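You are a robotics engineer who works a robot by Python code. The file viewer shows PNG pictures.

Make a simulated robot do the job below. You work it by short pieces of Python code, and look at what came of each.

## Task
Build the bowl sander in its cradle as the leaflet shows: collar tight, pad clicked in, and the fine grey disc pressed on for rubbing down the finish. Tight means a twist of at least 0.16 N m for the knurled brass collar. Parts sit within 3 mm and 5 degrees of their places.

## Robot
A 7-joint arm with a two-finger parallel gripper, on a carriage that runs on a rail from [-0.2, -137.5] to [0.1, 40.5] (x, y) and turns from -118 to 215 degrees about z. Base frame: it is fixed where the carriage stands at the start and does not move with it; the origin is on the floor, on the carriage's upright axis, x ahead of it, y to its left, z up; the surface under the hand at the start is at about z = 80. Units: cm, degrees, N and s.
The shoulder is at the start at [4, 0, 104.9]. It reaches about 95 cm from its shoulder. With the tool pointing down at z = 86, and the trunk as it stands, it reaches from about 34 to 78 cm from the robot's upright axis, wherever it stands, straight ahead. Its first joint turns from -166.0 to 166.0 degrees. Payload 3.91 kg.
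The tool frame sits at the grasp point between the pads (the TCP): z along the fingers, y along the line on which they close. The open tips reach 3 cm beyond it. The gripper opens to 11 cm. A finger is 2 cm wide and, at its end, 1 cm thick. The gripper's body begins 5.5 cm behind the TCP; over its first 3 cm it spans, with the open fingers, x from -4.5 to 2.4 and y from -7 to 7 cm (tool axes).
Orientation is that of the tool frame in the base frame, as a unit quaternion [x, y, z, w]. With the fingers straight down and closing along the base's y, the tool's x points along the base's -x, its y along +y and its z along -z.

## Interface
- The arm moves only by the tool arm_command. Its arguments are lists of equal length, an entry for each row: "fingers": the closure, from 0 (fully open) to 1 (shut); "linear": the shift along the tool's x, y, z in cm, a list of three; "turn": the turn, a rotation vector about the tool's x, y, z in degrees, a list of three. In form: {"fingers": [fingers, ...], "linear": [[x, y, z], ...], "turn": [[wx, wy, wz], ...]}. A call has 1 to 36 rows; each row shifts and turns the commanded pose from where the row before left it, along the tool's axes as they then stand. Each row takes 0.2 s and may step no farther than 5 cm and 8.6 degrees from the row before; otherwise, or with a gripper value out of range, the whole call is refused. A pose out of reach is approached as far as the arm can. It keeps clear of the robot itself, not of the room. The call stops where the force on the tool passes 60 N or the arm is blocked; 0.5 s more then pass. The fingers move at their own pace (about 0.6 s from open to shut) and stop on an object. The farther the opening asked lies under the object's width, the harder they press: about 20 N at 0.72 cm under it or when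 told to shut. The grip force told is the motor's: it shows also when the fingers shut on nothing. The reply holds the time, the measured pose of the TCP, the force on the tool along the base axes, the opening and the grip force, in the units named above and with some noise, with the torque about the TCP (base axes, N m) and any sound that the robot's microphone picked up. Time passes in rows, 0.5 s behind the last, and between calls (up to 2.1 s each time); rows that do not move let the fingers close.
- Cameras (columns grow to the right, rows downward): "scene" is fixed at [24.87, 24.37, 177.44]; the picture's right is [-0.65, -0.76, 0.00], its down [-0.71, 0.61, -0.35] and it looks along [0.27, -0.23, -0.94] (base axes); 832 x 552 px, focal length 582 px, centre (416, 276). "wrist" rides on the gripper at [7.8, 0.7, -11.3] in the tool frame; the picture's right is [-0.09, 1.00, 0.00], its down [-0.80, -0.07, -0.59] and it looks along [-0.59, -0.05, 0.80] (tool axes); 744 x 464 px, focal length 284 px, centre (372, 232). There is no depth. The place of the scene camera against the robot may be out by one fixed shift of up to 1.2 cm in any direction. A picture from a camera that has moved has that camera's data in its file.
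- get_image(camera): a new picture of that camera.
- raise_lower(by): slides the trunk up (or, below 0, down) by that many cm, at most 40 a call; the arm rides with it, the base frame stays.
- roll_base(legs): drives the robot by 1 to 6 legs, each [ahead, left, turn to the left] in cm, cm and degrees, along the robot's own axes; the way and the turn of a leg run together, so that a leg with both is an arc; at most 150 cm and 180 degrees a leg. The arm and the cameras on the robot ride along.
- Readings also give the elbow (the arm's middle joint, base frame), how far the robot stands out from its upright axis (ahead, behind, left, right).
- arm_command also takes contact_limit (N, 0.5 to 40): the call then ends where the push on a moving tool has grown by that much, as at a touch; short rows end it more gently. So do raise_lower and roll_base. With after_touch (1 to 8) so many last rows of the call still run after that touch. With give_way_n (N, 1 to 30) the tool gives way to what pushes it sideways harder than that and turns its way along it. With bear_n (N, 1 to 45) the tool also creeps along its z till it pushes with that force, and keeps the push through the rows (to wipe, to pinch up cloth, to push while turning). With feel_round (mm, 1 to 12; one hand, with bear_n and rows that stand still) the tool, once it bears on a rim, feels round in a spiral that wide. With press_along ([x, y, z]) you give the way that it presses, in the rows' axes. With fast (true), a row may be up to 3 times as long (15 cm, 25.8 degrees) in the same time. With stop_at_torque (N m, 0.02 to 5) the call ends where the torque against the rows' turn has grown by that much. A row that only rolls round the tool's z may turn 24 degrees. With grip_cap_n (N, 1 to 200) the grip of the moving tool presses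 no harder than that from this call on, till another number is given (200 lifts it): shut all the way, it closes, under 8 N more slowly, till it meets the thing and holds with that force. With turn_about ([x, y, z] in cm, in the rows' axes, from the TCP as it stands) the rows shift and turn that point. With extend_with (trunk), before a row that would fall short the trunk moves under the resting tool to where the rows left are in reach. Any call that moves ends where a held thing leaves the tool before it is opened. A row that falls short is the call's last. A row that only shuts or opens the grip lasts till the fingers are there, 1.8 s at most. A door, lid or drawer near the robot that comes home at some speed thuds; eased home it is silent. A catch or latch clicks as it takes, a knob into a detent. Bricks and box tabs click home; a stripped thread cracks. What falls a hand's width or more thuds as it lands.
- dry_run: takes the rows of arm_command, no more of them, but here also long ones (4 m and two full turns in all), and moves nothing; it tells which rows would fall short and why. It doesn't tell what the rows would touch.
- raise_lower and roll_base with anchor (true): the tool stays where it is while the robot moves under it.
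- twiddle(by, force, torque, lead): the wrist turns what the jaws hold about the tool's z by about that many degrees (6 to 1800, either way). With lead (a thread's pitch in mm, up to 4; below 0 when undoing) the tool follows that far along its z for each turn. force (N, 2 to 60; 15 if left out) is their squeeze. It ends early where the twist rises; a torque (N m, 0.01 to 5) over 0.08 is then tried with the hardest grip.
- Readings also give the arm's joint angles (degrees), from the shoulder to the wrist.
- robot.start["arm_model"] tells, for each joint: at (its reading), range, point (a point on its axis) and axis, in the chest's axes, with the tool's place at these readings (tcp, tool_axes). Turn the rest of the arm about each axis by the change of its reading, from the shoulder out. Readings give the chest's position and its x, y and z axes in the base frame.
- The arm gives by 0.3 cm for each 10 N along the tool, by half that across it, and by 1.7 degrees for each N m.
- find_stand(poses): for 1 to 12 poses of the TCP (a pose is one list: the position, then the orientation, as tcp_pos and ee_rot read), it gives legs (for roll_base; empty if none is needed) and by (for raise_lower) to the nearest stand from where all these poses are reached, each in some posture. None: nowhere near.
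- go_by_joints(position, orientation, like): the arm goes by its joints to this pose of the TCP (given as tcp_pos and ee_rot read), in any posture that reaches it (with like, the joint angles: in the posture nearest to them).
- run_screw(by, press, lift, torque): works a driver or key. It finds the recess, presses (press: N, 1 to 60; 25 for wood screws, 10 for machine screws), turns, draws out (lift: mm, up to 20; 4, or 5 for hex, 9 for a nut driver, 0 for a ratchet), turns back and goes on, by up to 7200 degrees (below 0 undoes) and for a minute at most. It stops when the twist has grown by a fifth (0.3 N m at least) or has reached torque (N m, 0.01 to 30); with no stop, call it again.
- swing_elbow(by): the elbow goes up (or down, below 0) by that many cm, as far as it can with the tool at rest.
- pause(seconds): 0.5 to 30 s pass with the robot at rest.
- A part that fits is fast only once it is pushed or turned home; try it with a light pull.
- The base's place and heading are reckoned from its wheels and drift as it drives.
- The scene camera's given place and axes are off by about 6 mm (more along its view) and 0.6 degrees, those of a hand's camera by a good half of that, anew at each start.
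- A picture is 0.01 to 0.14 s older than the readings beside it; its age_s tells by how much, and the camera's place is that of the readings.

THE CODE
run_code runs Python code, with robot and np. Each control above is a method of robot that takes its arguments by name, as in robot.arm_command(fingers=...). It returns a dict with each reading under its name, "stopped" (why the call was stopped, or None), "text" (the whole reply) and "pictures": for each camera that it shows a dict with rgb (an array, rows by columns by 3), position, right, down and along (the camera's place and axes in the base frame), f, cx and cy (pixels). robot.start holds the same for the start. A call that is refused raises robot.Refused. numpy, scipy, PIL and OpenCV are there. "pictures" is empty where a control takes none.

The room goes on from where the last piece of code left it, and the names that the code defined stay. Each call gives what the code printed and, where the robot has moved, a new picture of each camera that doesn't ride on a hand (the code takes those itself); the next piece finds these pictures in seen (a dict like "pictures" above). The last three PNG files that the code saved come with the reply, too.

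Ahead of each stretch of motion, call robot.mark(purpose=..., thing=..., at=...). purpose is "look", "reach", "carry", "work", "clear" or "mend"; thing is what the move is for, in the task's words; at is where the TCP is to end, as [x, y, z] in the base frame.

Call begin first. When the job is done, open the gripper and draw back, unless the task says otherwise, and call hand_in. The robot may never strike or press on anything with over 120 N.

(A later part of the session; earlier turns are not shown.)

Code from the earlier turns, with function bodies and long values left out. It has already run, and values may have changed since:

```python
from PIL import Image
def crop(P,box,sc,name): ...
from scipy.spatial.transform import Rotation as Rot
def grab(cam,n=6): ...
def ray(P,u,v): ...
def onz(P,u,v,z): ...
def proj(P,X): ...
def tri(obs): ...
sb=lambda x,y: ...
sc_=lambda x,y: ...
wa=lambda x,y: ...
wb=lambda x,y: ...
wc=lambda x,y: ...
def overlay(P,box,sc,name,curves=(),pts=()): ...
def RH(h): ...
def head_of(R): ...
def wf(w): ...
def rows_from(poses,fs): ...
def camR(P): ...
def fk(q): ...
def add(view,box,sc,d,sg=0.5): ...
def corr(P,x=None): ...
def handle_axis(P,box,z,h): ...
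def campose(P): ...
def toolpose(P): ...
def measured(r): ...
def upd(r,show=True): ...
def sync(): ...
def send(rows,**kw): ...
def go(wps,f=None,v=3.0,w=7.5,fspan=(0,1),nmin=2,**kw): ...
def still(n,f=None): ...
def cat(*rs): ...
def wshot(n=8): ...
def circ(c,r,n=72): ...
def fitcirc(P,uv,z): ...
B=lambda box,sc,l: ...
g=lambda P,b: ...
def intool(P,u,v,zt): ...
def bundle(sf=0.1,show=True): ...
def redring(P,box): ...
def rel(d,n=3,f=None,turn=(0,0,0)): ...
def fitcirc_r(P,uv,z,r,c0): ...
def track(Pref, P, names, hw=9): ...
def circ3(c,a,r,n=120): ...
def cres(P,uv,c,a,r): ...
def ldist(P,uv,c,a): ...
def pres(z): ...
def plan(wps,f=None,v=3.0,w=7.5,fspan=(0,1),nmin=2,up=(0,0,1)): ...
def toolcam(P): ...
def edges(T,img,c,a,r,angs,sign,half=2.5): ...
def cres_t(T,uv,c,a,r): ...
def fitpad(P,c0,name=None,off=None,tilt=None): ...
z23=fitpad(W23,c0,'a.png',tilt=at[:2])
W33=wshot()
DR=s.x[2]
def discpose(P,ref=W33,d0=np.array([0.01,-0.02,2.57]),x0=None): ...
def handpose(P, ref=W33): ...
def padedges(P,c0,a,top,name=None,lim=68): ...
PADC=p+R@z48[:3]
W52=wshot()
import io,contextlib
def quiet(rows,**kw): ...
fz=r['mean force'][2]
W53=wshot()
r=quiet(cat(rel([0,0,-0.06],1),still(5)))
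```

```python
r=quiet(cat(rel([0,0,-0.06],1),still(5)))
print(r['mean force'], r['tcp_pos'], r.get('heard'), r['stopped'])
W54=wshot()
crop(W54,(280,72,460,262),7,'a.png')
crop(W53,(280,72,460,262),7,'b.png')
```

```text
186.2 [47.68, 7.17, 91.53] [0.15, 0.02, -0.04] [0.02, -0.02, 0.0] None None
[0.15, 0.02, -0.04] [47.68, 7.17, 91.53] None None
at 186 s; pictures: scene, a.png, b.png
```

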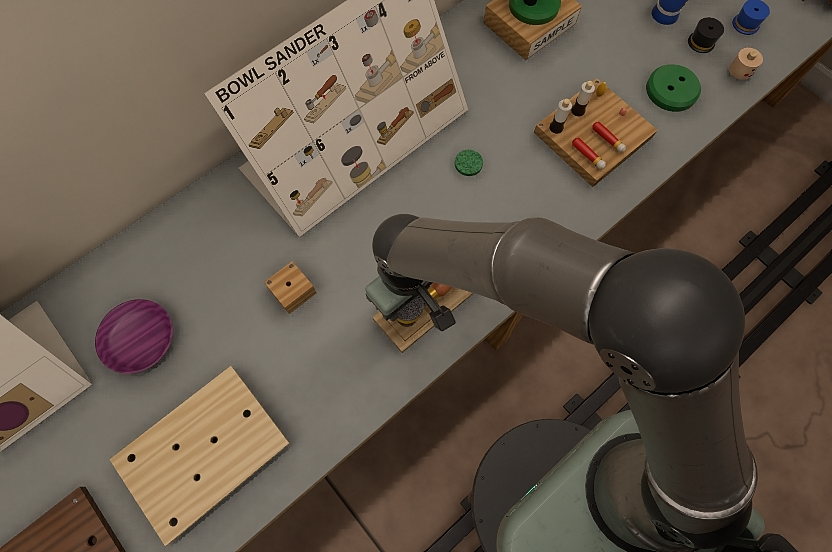

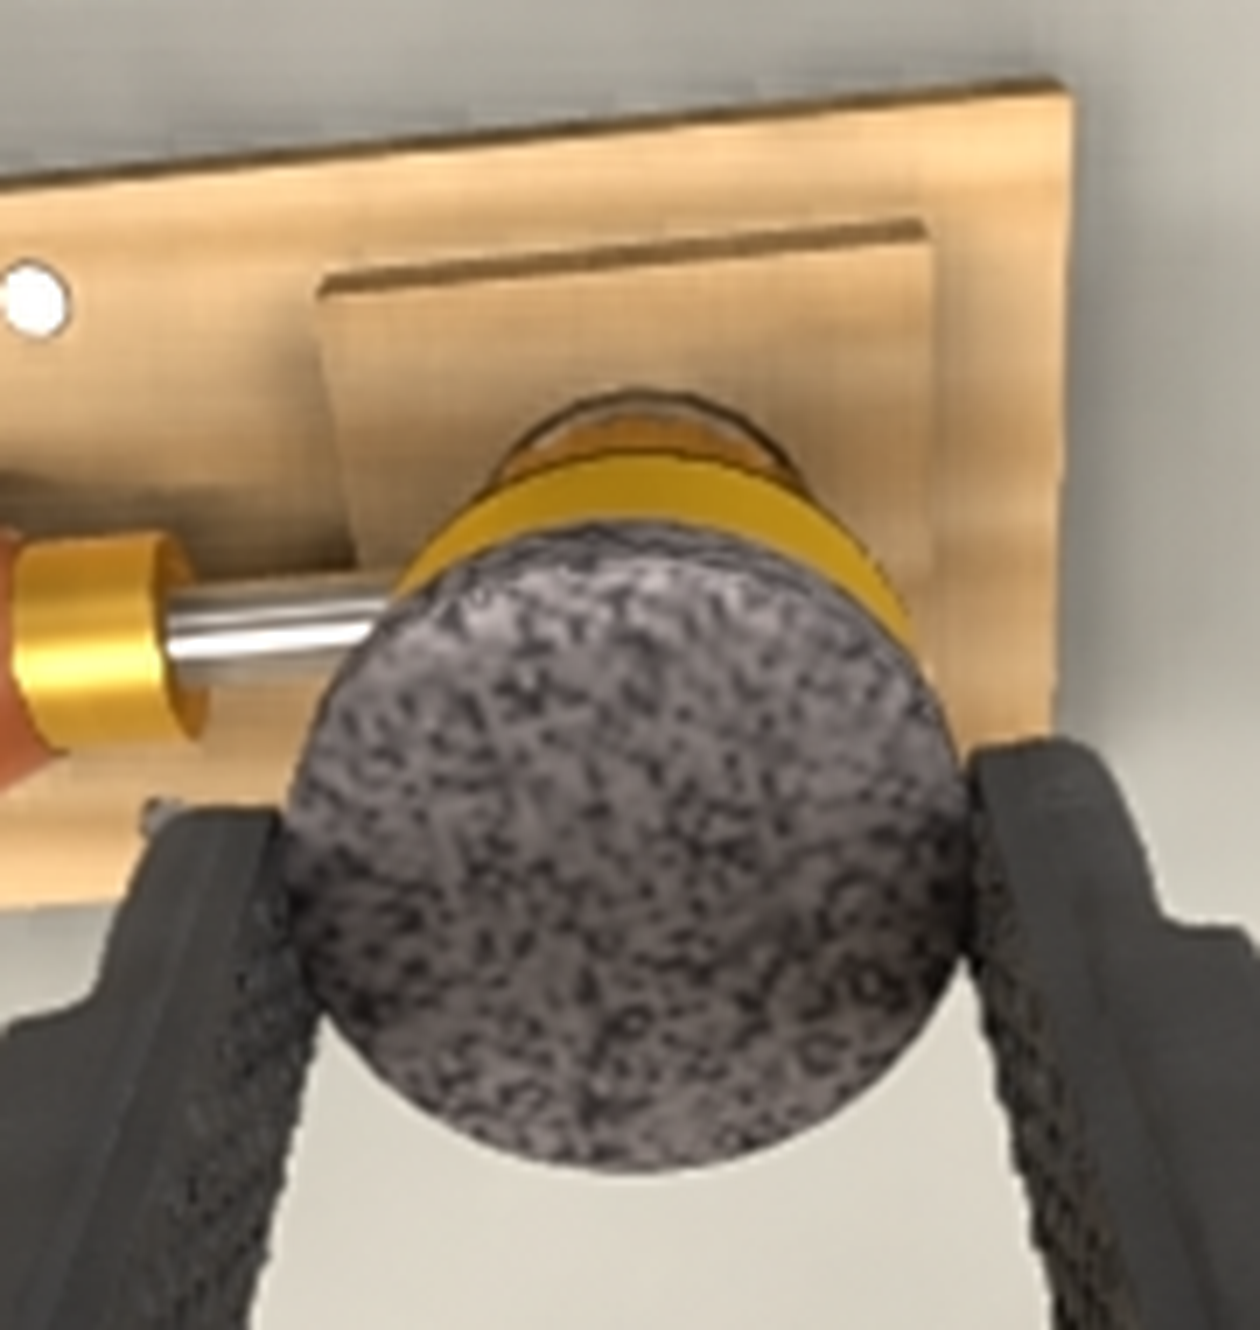

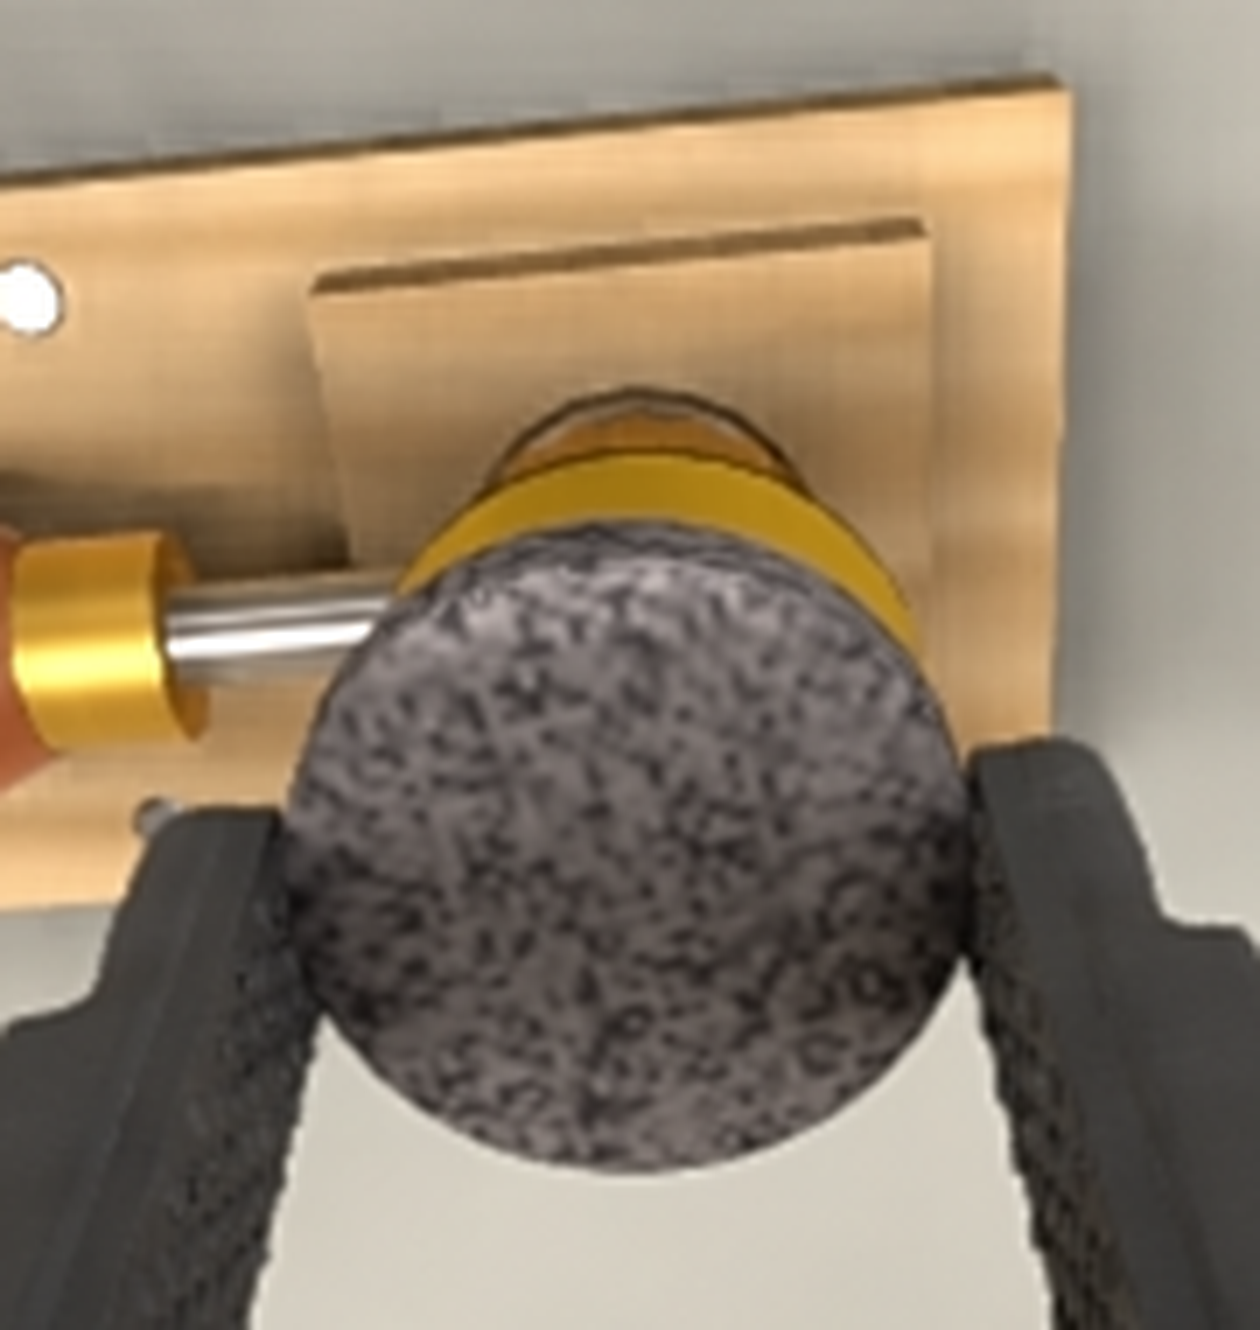

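```python
import cv2
def shift(A,B,box):
    x0,y0,x1,y1=box
    a=A['rgb'].astype(np.float32)[y0:y1,x0:x1]; 
    from scipy.optimize import minimize
    from scipy.ndimage import map_coordinates
    yy,xx=np.mgrid[y0:y1,x0:x1]
    Bf=B['rgb'].astype(np.float32)
    def f(d):
        b=np.stack([map_coordinates(Bf[...,c],[yy+d[1],xx+d[0]],order=3) for c in range(3)],-1)
        g=(a*b).sum()/(b*b).sum()
        return ((a-g*b)**2).mean()
    o=minimize(f,[0.1,0.1],method='Nelder-Mead',options=dict(xatol=0.01,fatol=0.01,initial_simplex=[[0,0],[.7,0],[0,.7]]))
    return np.round(o.x,2),round(float(o.fun),1)
boxes=dict(screw=(279,107,292,122),block=(320,106,332,120),ferrule=(281,147,308,178),ferr2=(299,152,310,172),padedgeR=(396,141,412,160),disc=(350,170,390,220),corner=(422,78,438,92))
for k,b in boxes.items(): print(k,shift(W53,W54,b), shift(W52,W54,b))
crop(W54,(100,60,460,280),4,'a.png')
crop(W53,(100,60,460,280),4,'b.png')
```

```text
screw (array([1.  , 0.25]), 46.4) (array([1.12, 0.34]), 61.8)
block (array([1.02, 0.16]), 38.5) (array([1.02, 0.29]), 49.1)
ferrule (array([0.11, 0.  ]), 11.0) (array([0.15, 0.05]), 11.9)
ferr2 (array([0.09, 0.  ]), 21.4) (array([0.12, 0.04]), 13.0)
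padedgeR (array([-0.44, -0.03]), 26.1) (array([-0.45, -0.04]), 27.6)
disc (array([0., 0.]), 0.4) (array([0.01, 0.  ]), 0.5)
corner (array([0.27, 0.34]), 22.3) (array([0.26, 0.46]), 32.4)
at 186 s; pictures: a.png, b.png
```

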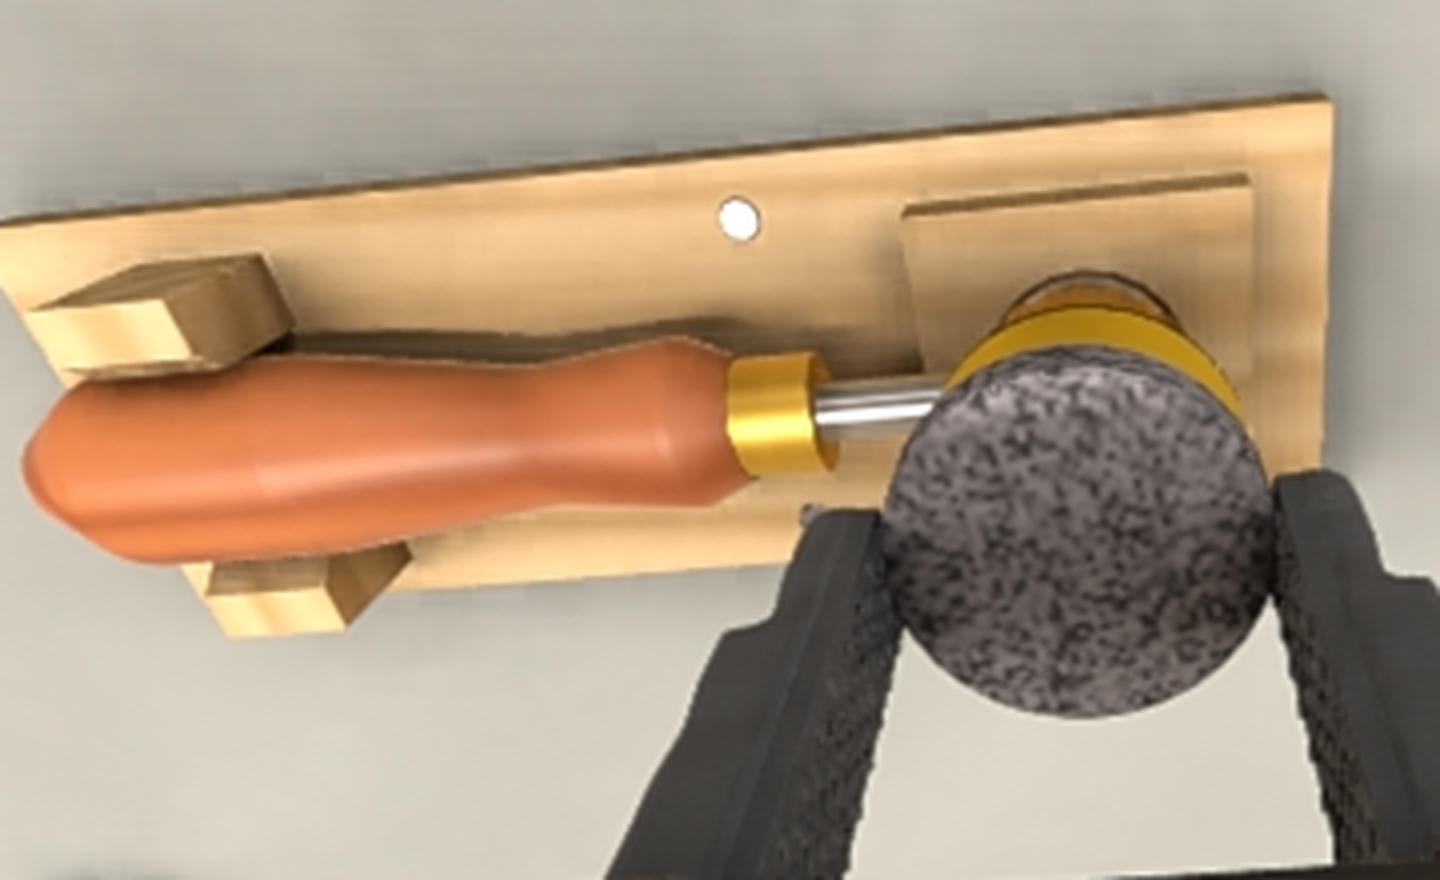

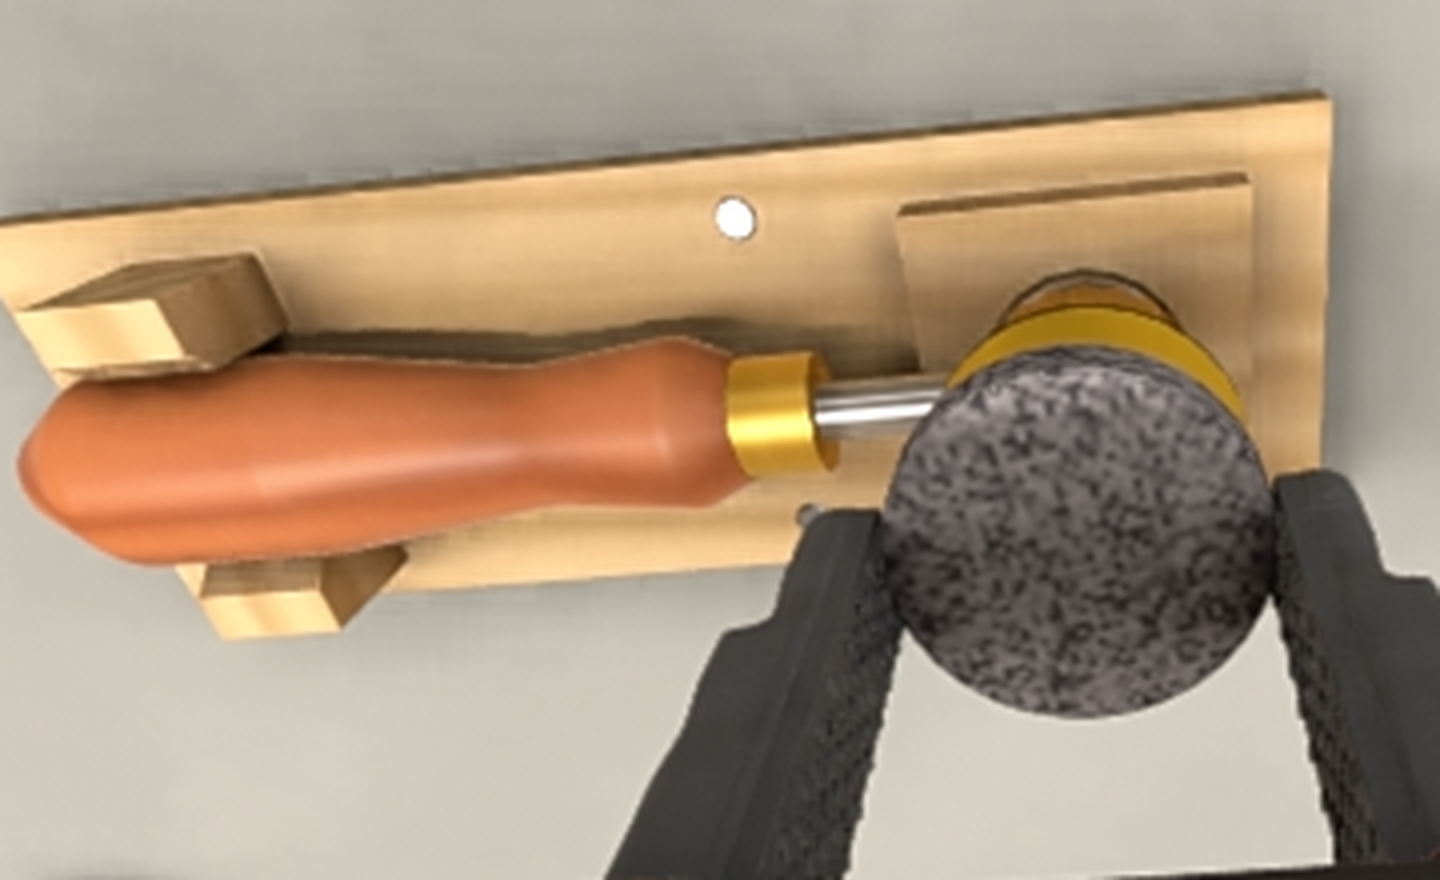

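```python
p3,R3=handpose(W53); p4,R4=handpose(W54); p2,R2=handpose(W52)
print(p2,p3,p4, np.degrees(Rot.from_matrix(R4@R3.T).as_rotvec()))
T=toolcam(W33)
def pr(Q,p,R): return proj(T,(np.atleast_2d(Q)-p)@R)[0]
pts=dict(ferrule=[47.56,1.9,84.2],padR=[46.0,9.45,87.0],padL=[46.0,5.4,87.0],padtop=[45.05,7.42,86.7],tail=[47.56,-11.5,83.6],screw=[44.6,0.8,81.0],collar=[45.9,7.4,84])
for k,Q in pts.items():
    a=pr(np.array(Q),p3,R3);b=pr(np.array(Q),p4,R4);print(k,np.round(a,1),np.round(b-a,2))
for k,b in dict(tail=(102,160,125,195),neck=(255,140,285,155),padL=(335,142,352,155),padL2=(338,140,350,149),padR=(398,141,410,153),padR2=(404,149,414,161),padtop=(360,133,385,141),collar=(358,125,388,134),shaft=(308,152,330,170)).items(): print(k,shift(W53,W54,b))
D=np.clip(128+3*(W54['rgb'].astype(float)-W53['rgb'].astype(float)),0,255).astype(np.uint8)
P=dict(W54);P['rgb']=D
crop(P,(260,92,460,242),7,'a.png')
```

```text
[47.71  7.33 91.41] [47.7   7.33 91.39] [47.69  7.29 91.46] [0.05 0.11 0.01]
ferrule [291.4 172.2] [ 0.82 -0.05]
padR [406.  156.5] [ 0.52 -0.14]
padL [333.9 162.6] [ 0.85 -0.15]
padtop [368. 141.] [ 0.71 -0.06]
tail [111.5 183.7] [ 1.25 -0.02]
screw [275.9 116. ] [0.85 0.22]
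collar [369.5 140. ] [0.57 0.04]
tail (array([ 1.14, -0.16]), 1.9)
neck (array([0.23, 0.12]), 9.2)
padL (array([-0.11,  0.04]), 5.4)
padL2 (array([ 0.04, -0.08]), 7.2)
padR (array([-0.53,  0.18]), 15.5)
padR2 (array([-0.5 , -0.18]), 31.3)
padtop (array([-0.36,  0.17]), 25.4)
collar (array([0.37, 0.16]), 29.0)
shaft (array([0.04, 0.02]), 15.1)
at 186 s; pictures: a.png
```

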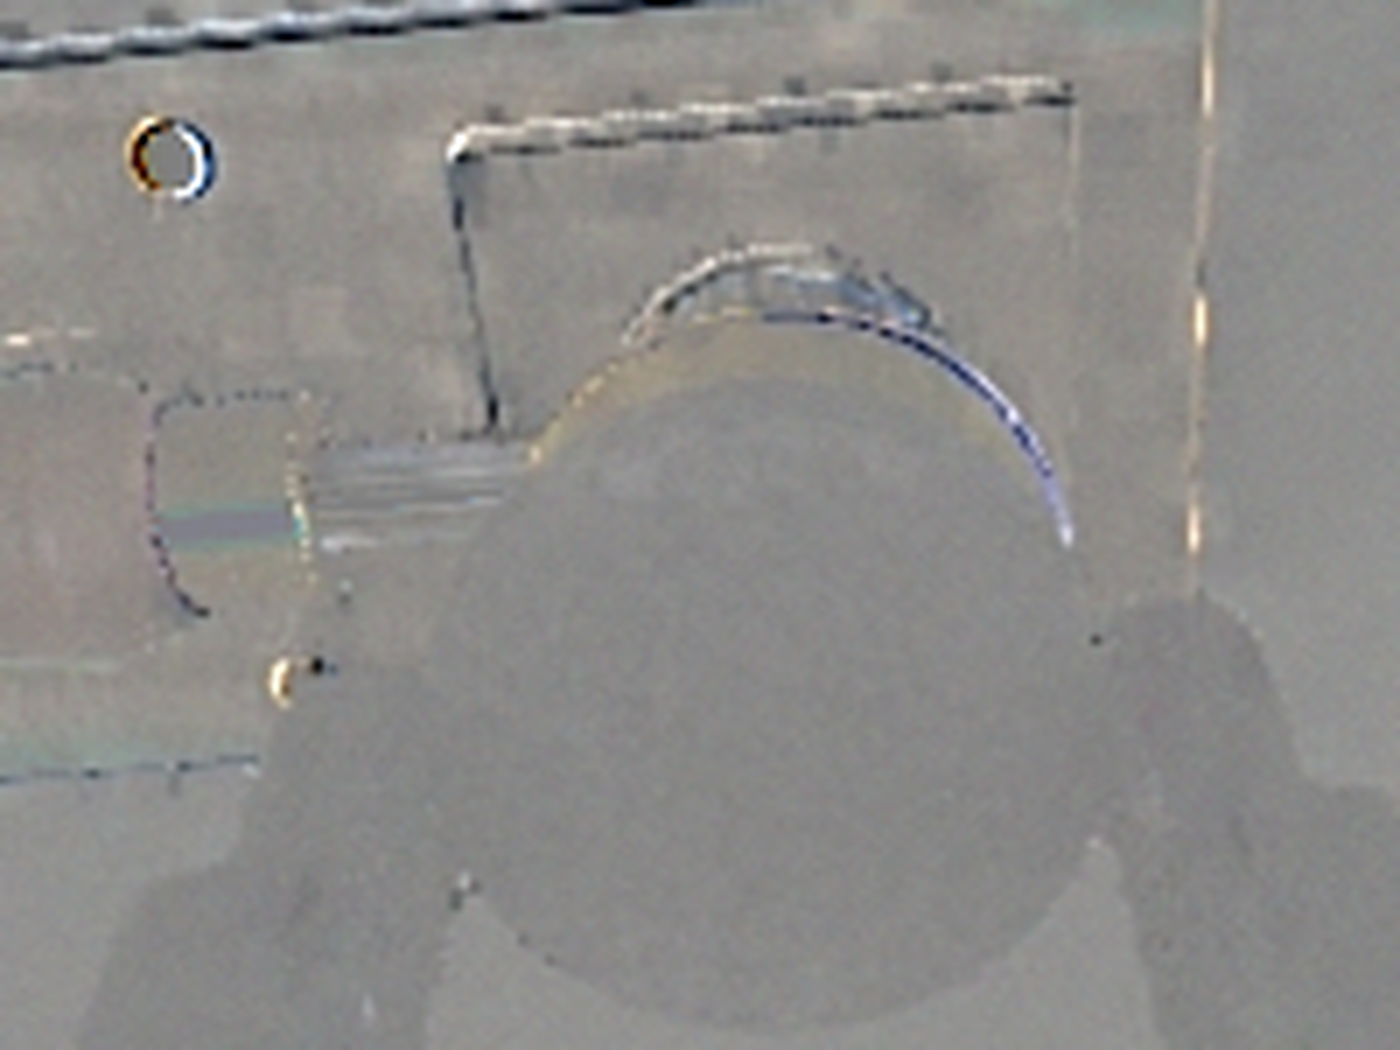

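```python
r=quiet(cat(rel([0,0,-0.07],1),still(5)))
W55=wshot()
p5,R5=handpose(W55)
print(p4,p5, np.degrees(Rot.from_matrix(R5@R4.T).as_rotvec()))
for k,Q in pts.items():
    a=pr(np.array(Q),p4,R4);b=pr(np.array(Q),p5,R5);print(k,np.round(a,1),np.round(b-a,2))
BX=dict(screw=(279,107,292,122),corner=(422,78,438,92),ferrule=(281,147,308,178),tail=(102,160,125,195),neck=(255,140,285,155),padL=(335,142,352,155),padR=(398,141,410,153),padR2=(404,149,414,161),padtop=(360,133,385,141),collar=(358,125,388,134))
for k,b in BX.items(): print(k,shift(W54,W55,b))
D=np.clip(128+3*(W55['rgb'].astype(float)-W54['rgb'].astype(float)),0,255).astype(np.uint8)
P=dict(W54);P['rgb']=D
crop(P,(260,92,460,242),7,'a.png')
```

```text
187.5 [47.78, 7.39, 91.55] [0.1, -0.1, 0.33] [0.01, 0.0, -0.01] None None
[47.69  7.29 91.46] [47.68  7.31 91.58] [-0.14  0.   -0.02]
ferrule [292.2 172.1] [ 0.42 -0.74]
padR [406.5 156.4] [-0.43 -0.7 ]
padL [334.7 162.4] [ 0.06 -0.78]
padtop [368.7 140.9] [-0.18 -0.63]
tail [112.8 183.6] [ 1.81 -0.91]
screw [276.8 116.2] [ 0.6 -0.4]
collar [370.1 140.1] [-0.06 -0.54]
screw (array([ 0.38, -0.39]), 88.5)
corner (array([-0.3, -0.2]), 16.7)
ferrule (array([ 0.29, -0.5 ]), 31.7)
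tail (array([ 1.07, -0.59]), 2.1)
neck (array([ 0.19, -0.41]), 24.4)
padL (array([-0.2 , -0.14]), 21.5)
padR (array([-0.02, -0.37]), 13.3)
padR2 (array([-0.25, -0.45]), 20.2)
padtop (array([-0.2 , -0.46]), 41.0)
collar (array([-0.01, -0.43]), 49.7)
at 188 s; pictures: scene, a.png
```

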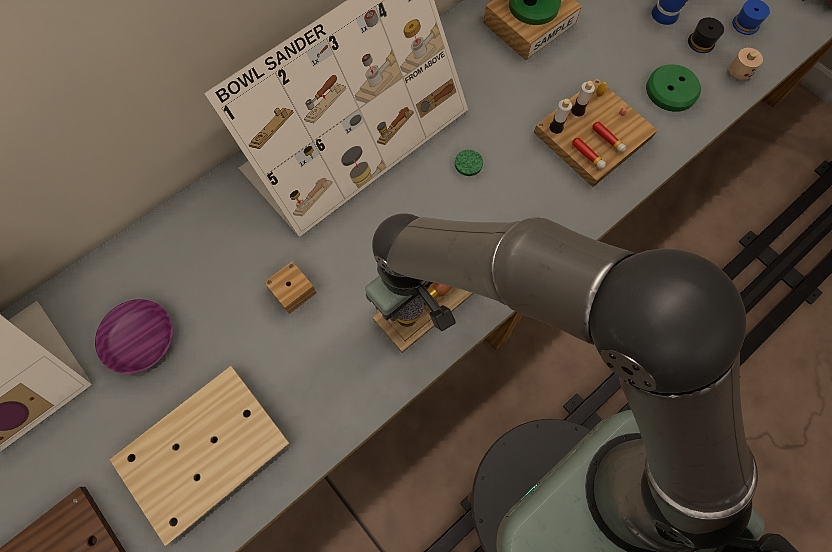

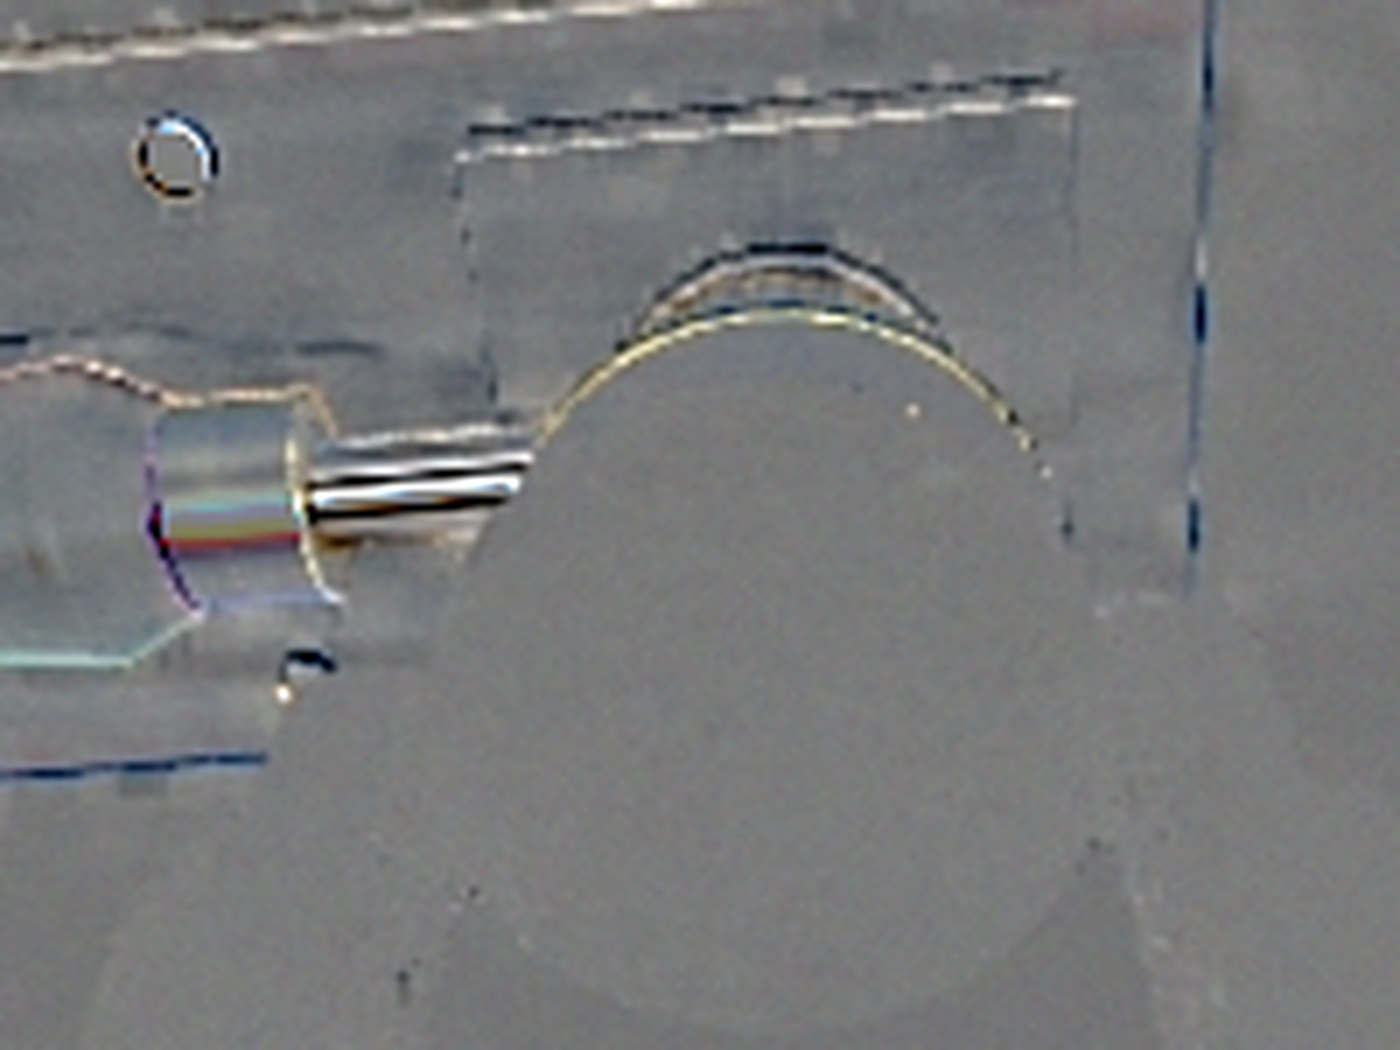

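```python
np.set_printoptions(precision=3,suppress=True)
print(DR)
for nm in ('W36','W37','W38','W39','W50','W51','W52','W53','W54','W55'):
    P=globals()[nm]
    best=min((discpose(P,x0=np.array([x,0,0,0,0,0])) for x in (0.001,.15)),key=lambda t:t[2])
    p,R=handpose(P)
    print(nm,best,'hand',p,'fk',P['fk'][0],'disc',p+R@best[0], R@best[1])
```

```text
2.690956350700544
W36 (array([ 0.01 , -0.02 ,  2.544]), array([ 0.008, -0.   ,  1.   ]), np.float64(0.04865340417554924)) hand [47.641  7.457 91.563] fk [47.661  7.388 91.525] disc [47.627  7.429 89.019] [-0.009 -0.003 -1.   ]
W37 (array([ 0.011, -0.02 ,  2.543]), array([ 0.008, -0.   ,  1.   ]), np.float64(0.04875641297534582)) hand [47.602  7.39  92.762] fk [47.624  7.456 92.82 ] disc [47.59   7.369 90.219] [-0.008 -0.001 -1.   ]
W38 (array([ 0.002, -0.02 ,  2.508]), array([ 0.033, -0.   ,  0.999]), np.float64(0.08015662831150572)) hand [47.681  7.385 91.26 ] fk [47.713  7.432 91.183] disc [47.696  7.372 88.753] [-0.026  0.002 -1.   ]
W39 (array([ 0.002, -0.02 ,  2.508]), array([ 0.033, -0.001,  0.999]), np.float64(0.0800950168732813)) hand [47.688  7.382 91.254] fk [47.815  7.449 91.265] disc [47.704  7.37  88.746] [-0.026  0.003 -1.   ]
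W50 (array([ 0.167, -0.021,  2.565]), array([0.001, 0.002, 1.   ]), np.float64(0.13813778195687595)) hand [41.335  7.829 81.643] fk [39.922  7.294 83.362] disc [41.274  7.716 79.075] [ 0.04  -0.036 -0.999]
W51 (array([ 0.163, -0.021,  2.571]), array([0.001, 0.003, 1.   ]), np.float64(0.12810562186010815)) hand [47.636  7.563 91.849] fk [47.629  7.567 91.949] disc [47.472  7.535 89.278] [-0.002  0.    -1.   ]
W52 (array([ 0.163, -0.021,  2.569]), array([0.002, 0.002, 1.   ]), np.float64(0.12882910133284756)) hand [47.714  7.326 91.414] fk [47.79   7.348 91.31 ] disc [47.553  7.302 88.845] [-0.002  0.002 -1.   ]
W53 (array([ 0.163, -0.021,  2.569]), array([0.002, 0.003, 1.   ]), np.float64(0.1261534291031685)) hand [47.702  7.328 91.385] fk [47.774  7.33  91.334] disc [47.544  7.306 88.816] [-0.001  0.002 -1.   ]
W54 (array([ 0.163, -0.021,  2.568]), array([0.002, 0.003, 1.   ]), np.float64(0.12679045782235318)) hand [47.686  7.289 91.457] fk [47.682  7.27  91.527] disc [47.522  7.268 88.889] [-0.003  0.003 -1.   ]
W55 (array([ 0.163, -0.021,  2.569]), array([0.002, 0.003, 1.   ]), np.float64(0.12603619606612018)) hand [47.679  7.311 91.584] fk [47.703  7.337 91.587] disc [47.516  7.285 89.016] [-0.003  0.    -1.   ]
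at 188 s; pictures: none, as the robot has not moved
```

```python
print(z23)
for nm in ('W35','W36','W51','W52','W53','W54','W55'):
    P=globals()[nm]; p,R=handpose(P)
    c0=R.T@(PADC-p)
    print(nm,c0,end=' ')
    c=padedges(P,c0,R.T@np.array([0,0,-1.]),False)
    print('    pad world',p+R@c)
crop(W55,(300,110,440,250),9,'a.png')
```

```text
[-0.017  0.158  4.257 -0.004  0.001  0.17   1.837]
W35 [0.019 0.082 3.518] fixed z [0.01  0.075 3.518] 0.97 free [0.275 0.108 2.533] 0.71
    pad world [47.591  7.418 87.799]
W36 [ 0.053 -0.02   3.764] fixed z [-0.042  0.056  3.764] 0.73 free [0.057 0.068 3.423] 0.63
    pad world [47.678  7.5   87.798]
W51 [ 0.052 -0.128  4.051] fixed z [ 0.109 -0.09   4.051] 0.84 free [ 0.138 -0.084  3.935] 0.81
    pad world [47.525  7.463 87.799]
W52 [0.134 0.102 3.615] fixed z [0.174 0.108 3.615] 0.97 free [0.328 0.117 3.028] 0.76
    pad world [47.542  7.43  87.799]
W53 [0.126 0.098 3.586] fixed z [0.177 0.106 3.586] 1.0 free [0.408 0.125 2.669] 0.75
    pad world [47.531  7.432 87.798]
W54 [0.102 0.135 3.658] fixed z [0.149 0.081 3.658] 0.9 free [0.307 0.093 3.054] 0.7
    pad world [47.535  7.37  87.799]
W55 [0.096 0.121 3.786] fixed z [0.135 0.074 3.786] 0.96 free [0.264 0.086 3.292] 0.79
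    pad world [47.543  7.377 87.799]
at 188 s; pictures: a.png
```

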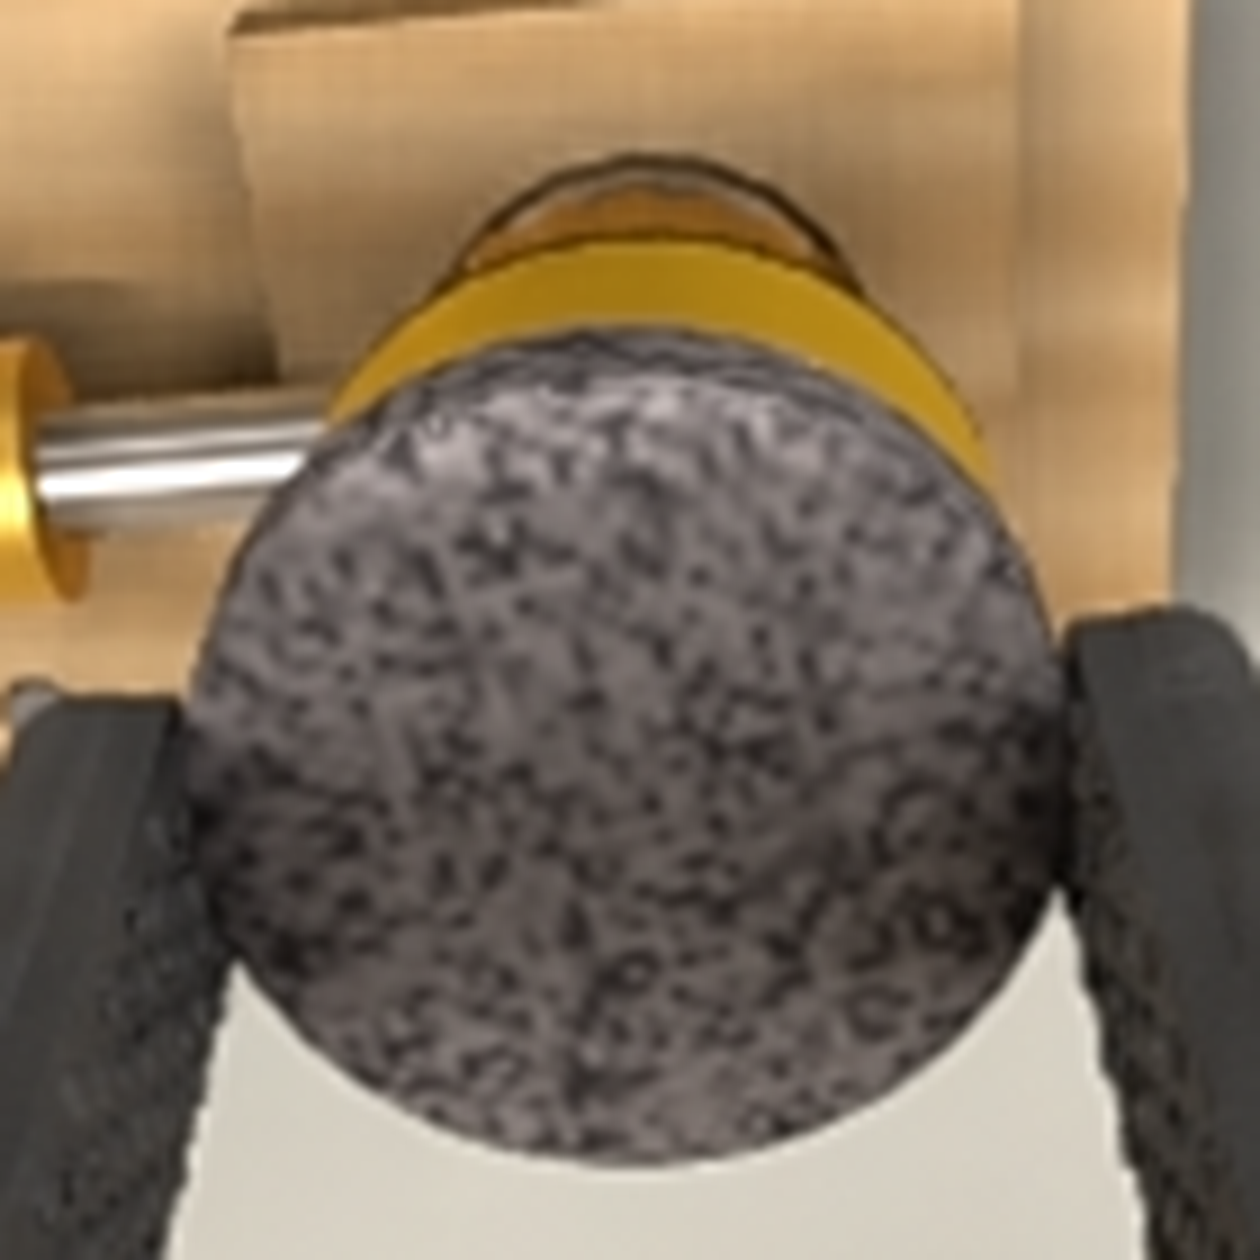

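```python
robot.mark(purpose='work', thing='fine grey disc', at=[47.72,7.43,91.4])
r=quiet(cat(rel([-0.02,0.12,-2.5],4),rel([0,0,2.45],5),still(2)))
W56=wshot()
def report(P):
    p,R=handpose(P); d=discpose(P,x0=np.array([.15,0,0,0,0,0]))
    c=padedges(P,R.T@(PADC-p),R.T@np.array([0,0,-1.]),False)
    print('hand',p,'fk',P['fk'][0],'\ndisc',d,'\ndisc w',p+R@d[0],'pad w',p+R@c,'pad-disc (tool)',c-d[0])
report(W56)
crop(W56,(300,110,440,250),7,'a.png')
```

```text
189.8 [47.7, 7.5, 91.59] [0.18, -0.29, 0.01] [0.01, -0.01, -0.04] None None
fixed z [ 0.125 -0.022  3.926] 0.83 free [ 0.182 -0.015  3.703] 0.76
hand [47.663  7.398 91.724] fk [47.694  7.415 91.684] 
disc (array([ 0.163, -0.021,  2.568]), array([0.003, 0.002, 1.   ]), np.float64(0.129794305394912)) 
disc w [47.501  7.374 89.156] pad w [47.539  7.372 87.799] pad-disc (tool) [-0.038 -0.001  1.358]
at 190 s; pictures: scene, a.png
```

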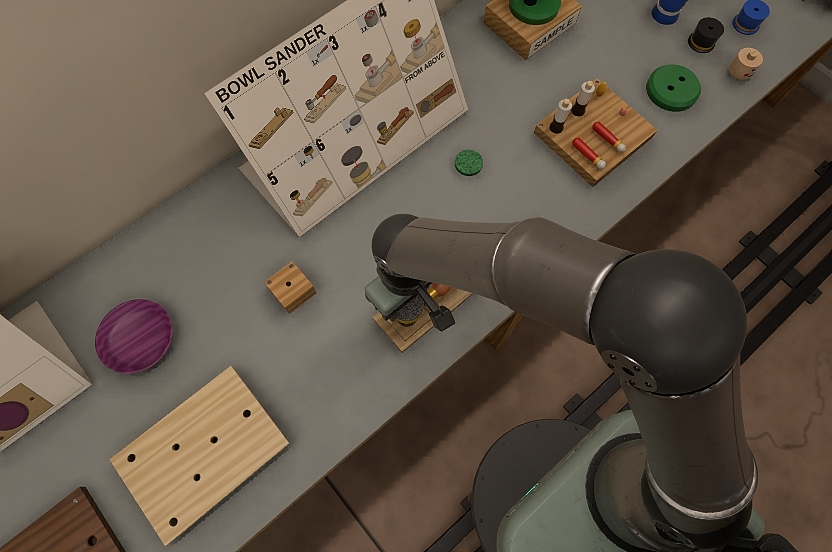

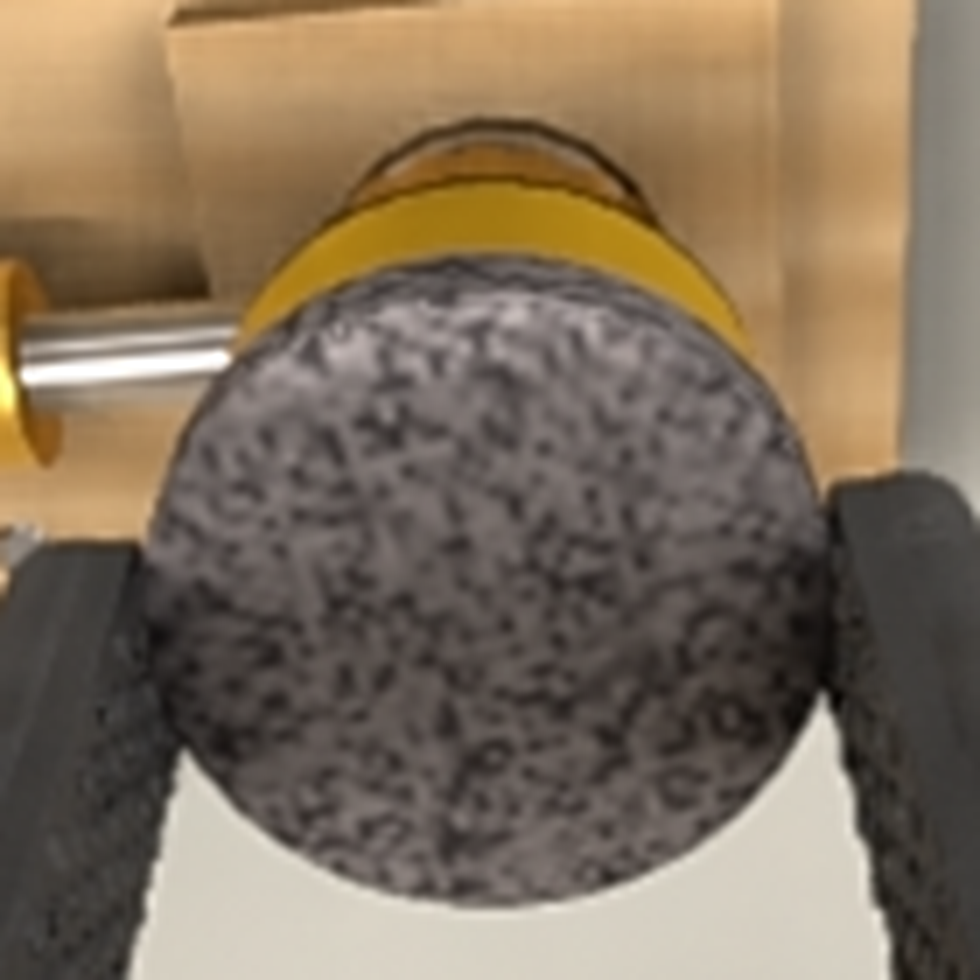

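```python
r=quiet(cat(rel([-0.01,0.04,0.3],1),still(9)),bear_n=25)
print(r['text'])
W57=wshot(); report(W57)
crop(W57,(300,110,440,250),7,'a.png')
```

```text
192.0 [47.72, 7.4, 91.26] [-2.38, -1.61, 24.39] [-0.06, 0.04, 0.03] None None
clock: 192.0
tcp_pos: [47.72, 7.4, 91.26]
ee_rot: [0.0, 1.0, -0.001, 0.002]
contact_force: [-2.9, -2.8, 22.6]
mean force: [-2.38, -1.61, 24.39]
wrist_torque: [-0.06, 0.04, 0.03]
grip_width: 5.19
grip_force: 19.4
joint angles: [-13.3, 24.8, -4.2, 117.4, 2.6, 37.8, 7.4]
elbow: [22.76, 4.12, 137.59]
joints allow a turn about the tool's z of: [220.0, -240.0]
trunk travel left (down, up): [-49.4, 9.6]
robot x, y, heading: [-0.17, 0.01, 0.2]
stands out: [52.8, 20.9, 61.5, 158.5]
chest position: [-0.02, -0.05, 105.05]
chest axes: [[1.0, 0.0, 0.001], [0.0, 1.0, 0.0003], [-0.001, -0.0003, 1.0]]
fixed z [ 0.168 -0.037  3.533] 0.94 free [ 0.277 -0.021  3.118] 0.78
hand [47.717  7.43  91.332] fk [47.785  7.442 91.343] 
disc (array([ 0.168, -0.023,  2.504]), array([0.009, 0.004, 1.   ]), np.float64(0.11139425843528228)) 
disc w [47.559  7.398 88.828] pad w [47.563  7.381 87.799] pad-disc (tool) [-0.    -0.014  1.029]
at 192 s; pictures: scene, a.png
```

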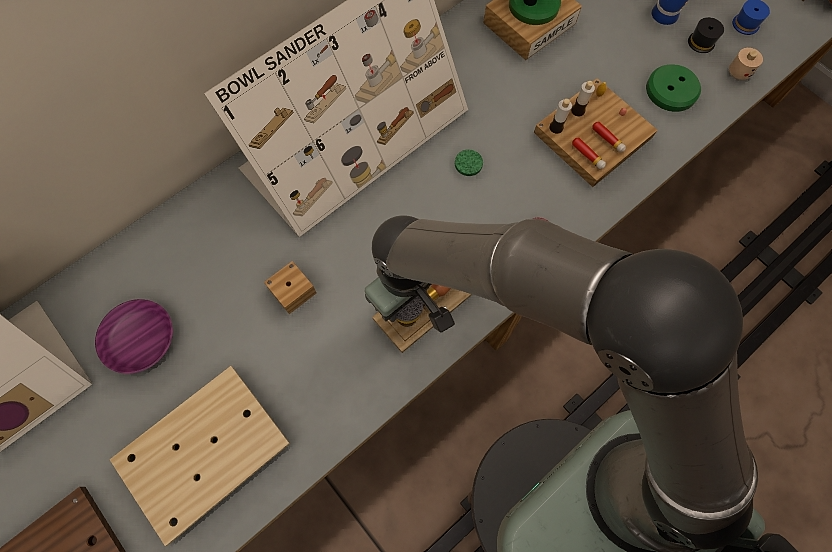

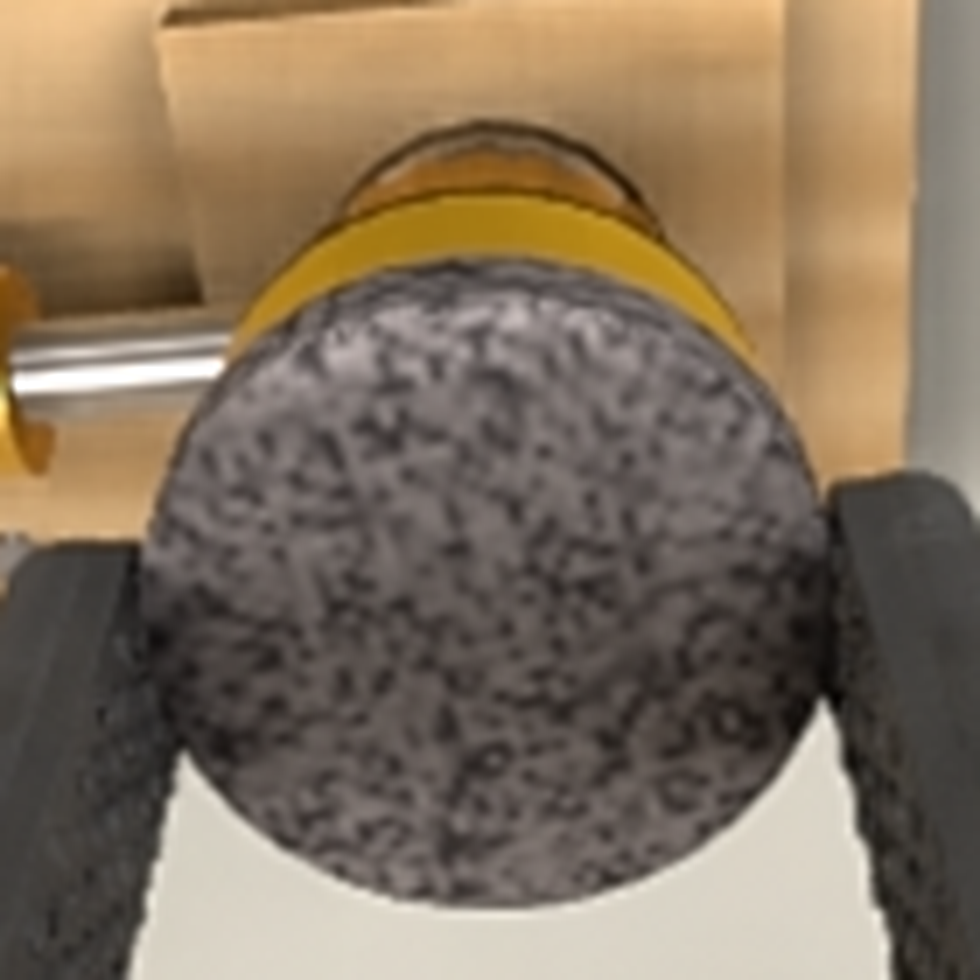

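```python
r=quiet(cat(rel([0,0,-0.70],4),still(4)))
W58=wshot(); report(W58)
```

```text
193.7 [47.71, 7.4, 91.27] [0.43, -1.66, 4.8] [-0.03, -0.06, 0.03] None None
fixed z [ 0.166 -0.033  3.529] 0.85 free [ 0.254 -0.019  3.203] 0.74
hand [47.702  7.422 91.328] fk [47.738  7.417 91.234] 
disc (array([ 0.167, -0.023,  2.505]), array([0.009, 0.004, 1.   ]), np.float64(0.10951746593602601)) 
disc w [47.547  7.394 88.822] pad w [47.553  7.381 87.799] pad-disc (tool) [-0.001 -0.01   1.024]
at 194 s; pictures: scene
```

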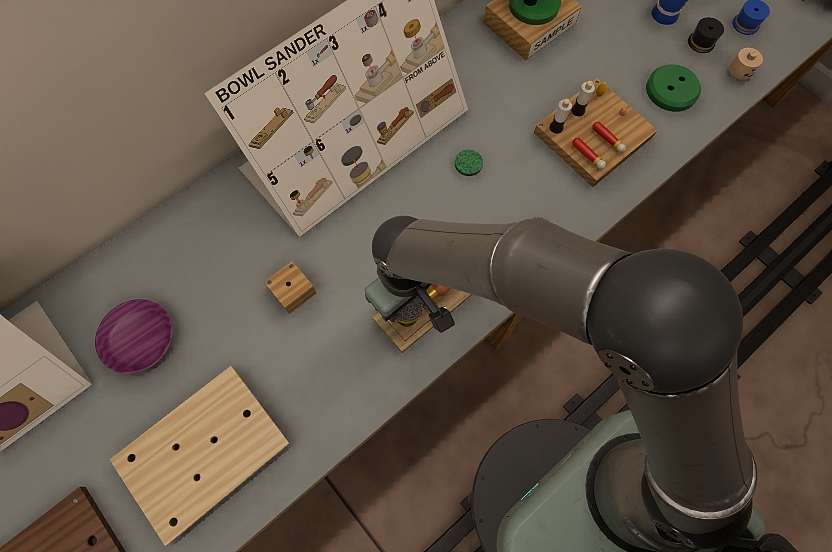

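```python
r=quiet(cat(rel([0,-0.02,-0.2],2),still(4)))
W59=wshot(); report(W59)
```

```text
195.0 [47.74, 7.55, 91.27] [-0.08, 0.14, 0.04] [-0.02, 0.01, 0.0] None None
fixed z [ 0.078 -0.1    3.586] 1.0 free [ 0.336 -0.05   2.598] 0.74
hand [47.601  7.485 91.385] fk [47.726  7.479 91.263] 
disc (array([ 0.167, -0.021,  2.505]), array([0.009, 0.003, 1.   ]), np.float64(0.12239494838933736)) 
disc w [47.442  7.465 88.88 ] pad w [47.535  7.388 87.798] pad-disc (tool) [-0.089 -0.078  1.082]
at 195 s; pictures: scene
```

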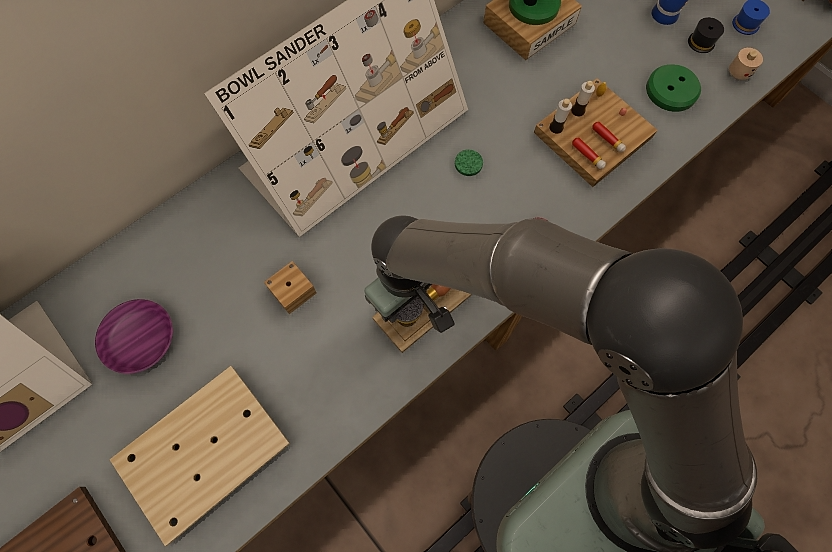

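```python
def sheet(names,box,sc,name,cols=3):
    ims=[]
    for nm in names:
        P=globals()[nm]; im=Image.fromarray(P['rgb']).crop(box); im=np.array(im.resize((int(im.width*sc),int(im.height*sc)),Image.BICUBIC))
        cv2.putText(im,nm+(' z=%.2f'%P['fk'][0][2] if 'fk' in P else ''),(5,22),0,.7,(0,0,255),2); ims.append(im)
    while len(ims)%cols: ims.append(ims[0]*0)
    Image.fromarray(np.vstack([np.hstack(ims[i:i+cols]) for i in range(0,len(ims),cols)])).save(name)
sheet(['W34','W35','W36','W37','W38','W39'],(290,100,450,260),3.4,'a.png')
sheet(['W40','W41','W42','W57','W58','W59'],(290,100,450,260),3.4,'b.png')
D=np.clip(128+3*(W59['rgb'].astype(float)-W58['rgb'].astype(float)),0,255).astype(np.uint8)
P=dict(W54);P['rgb']=D
crop(P,(260,92,460,242),6,'c.png')
```

```text
at 195 s; pictures: a.png, b.png, c.png
```

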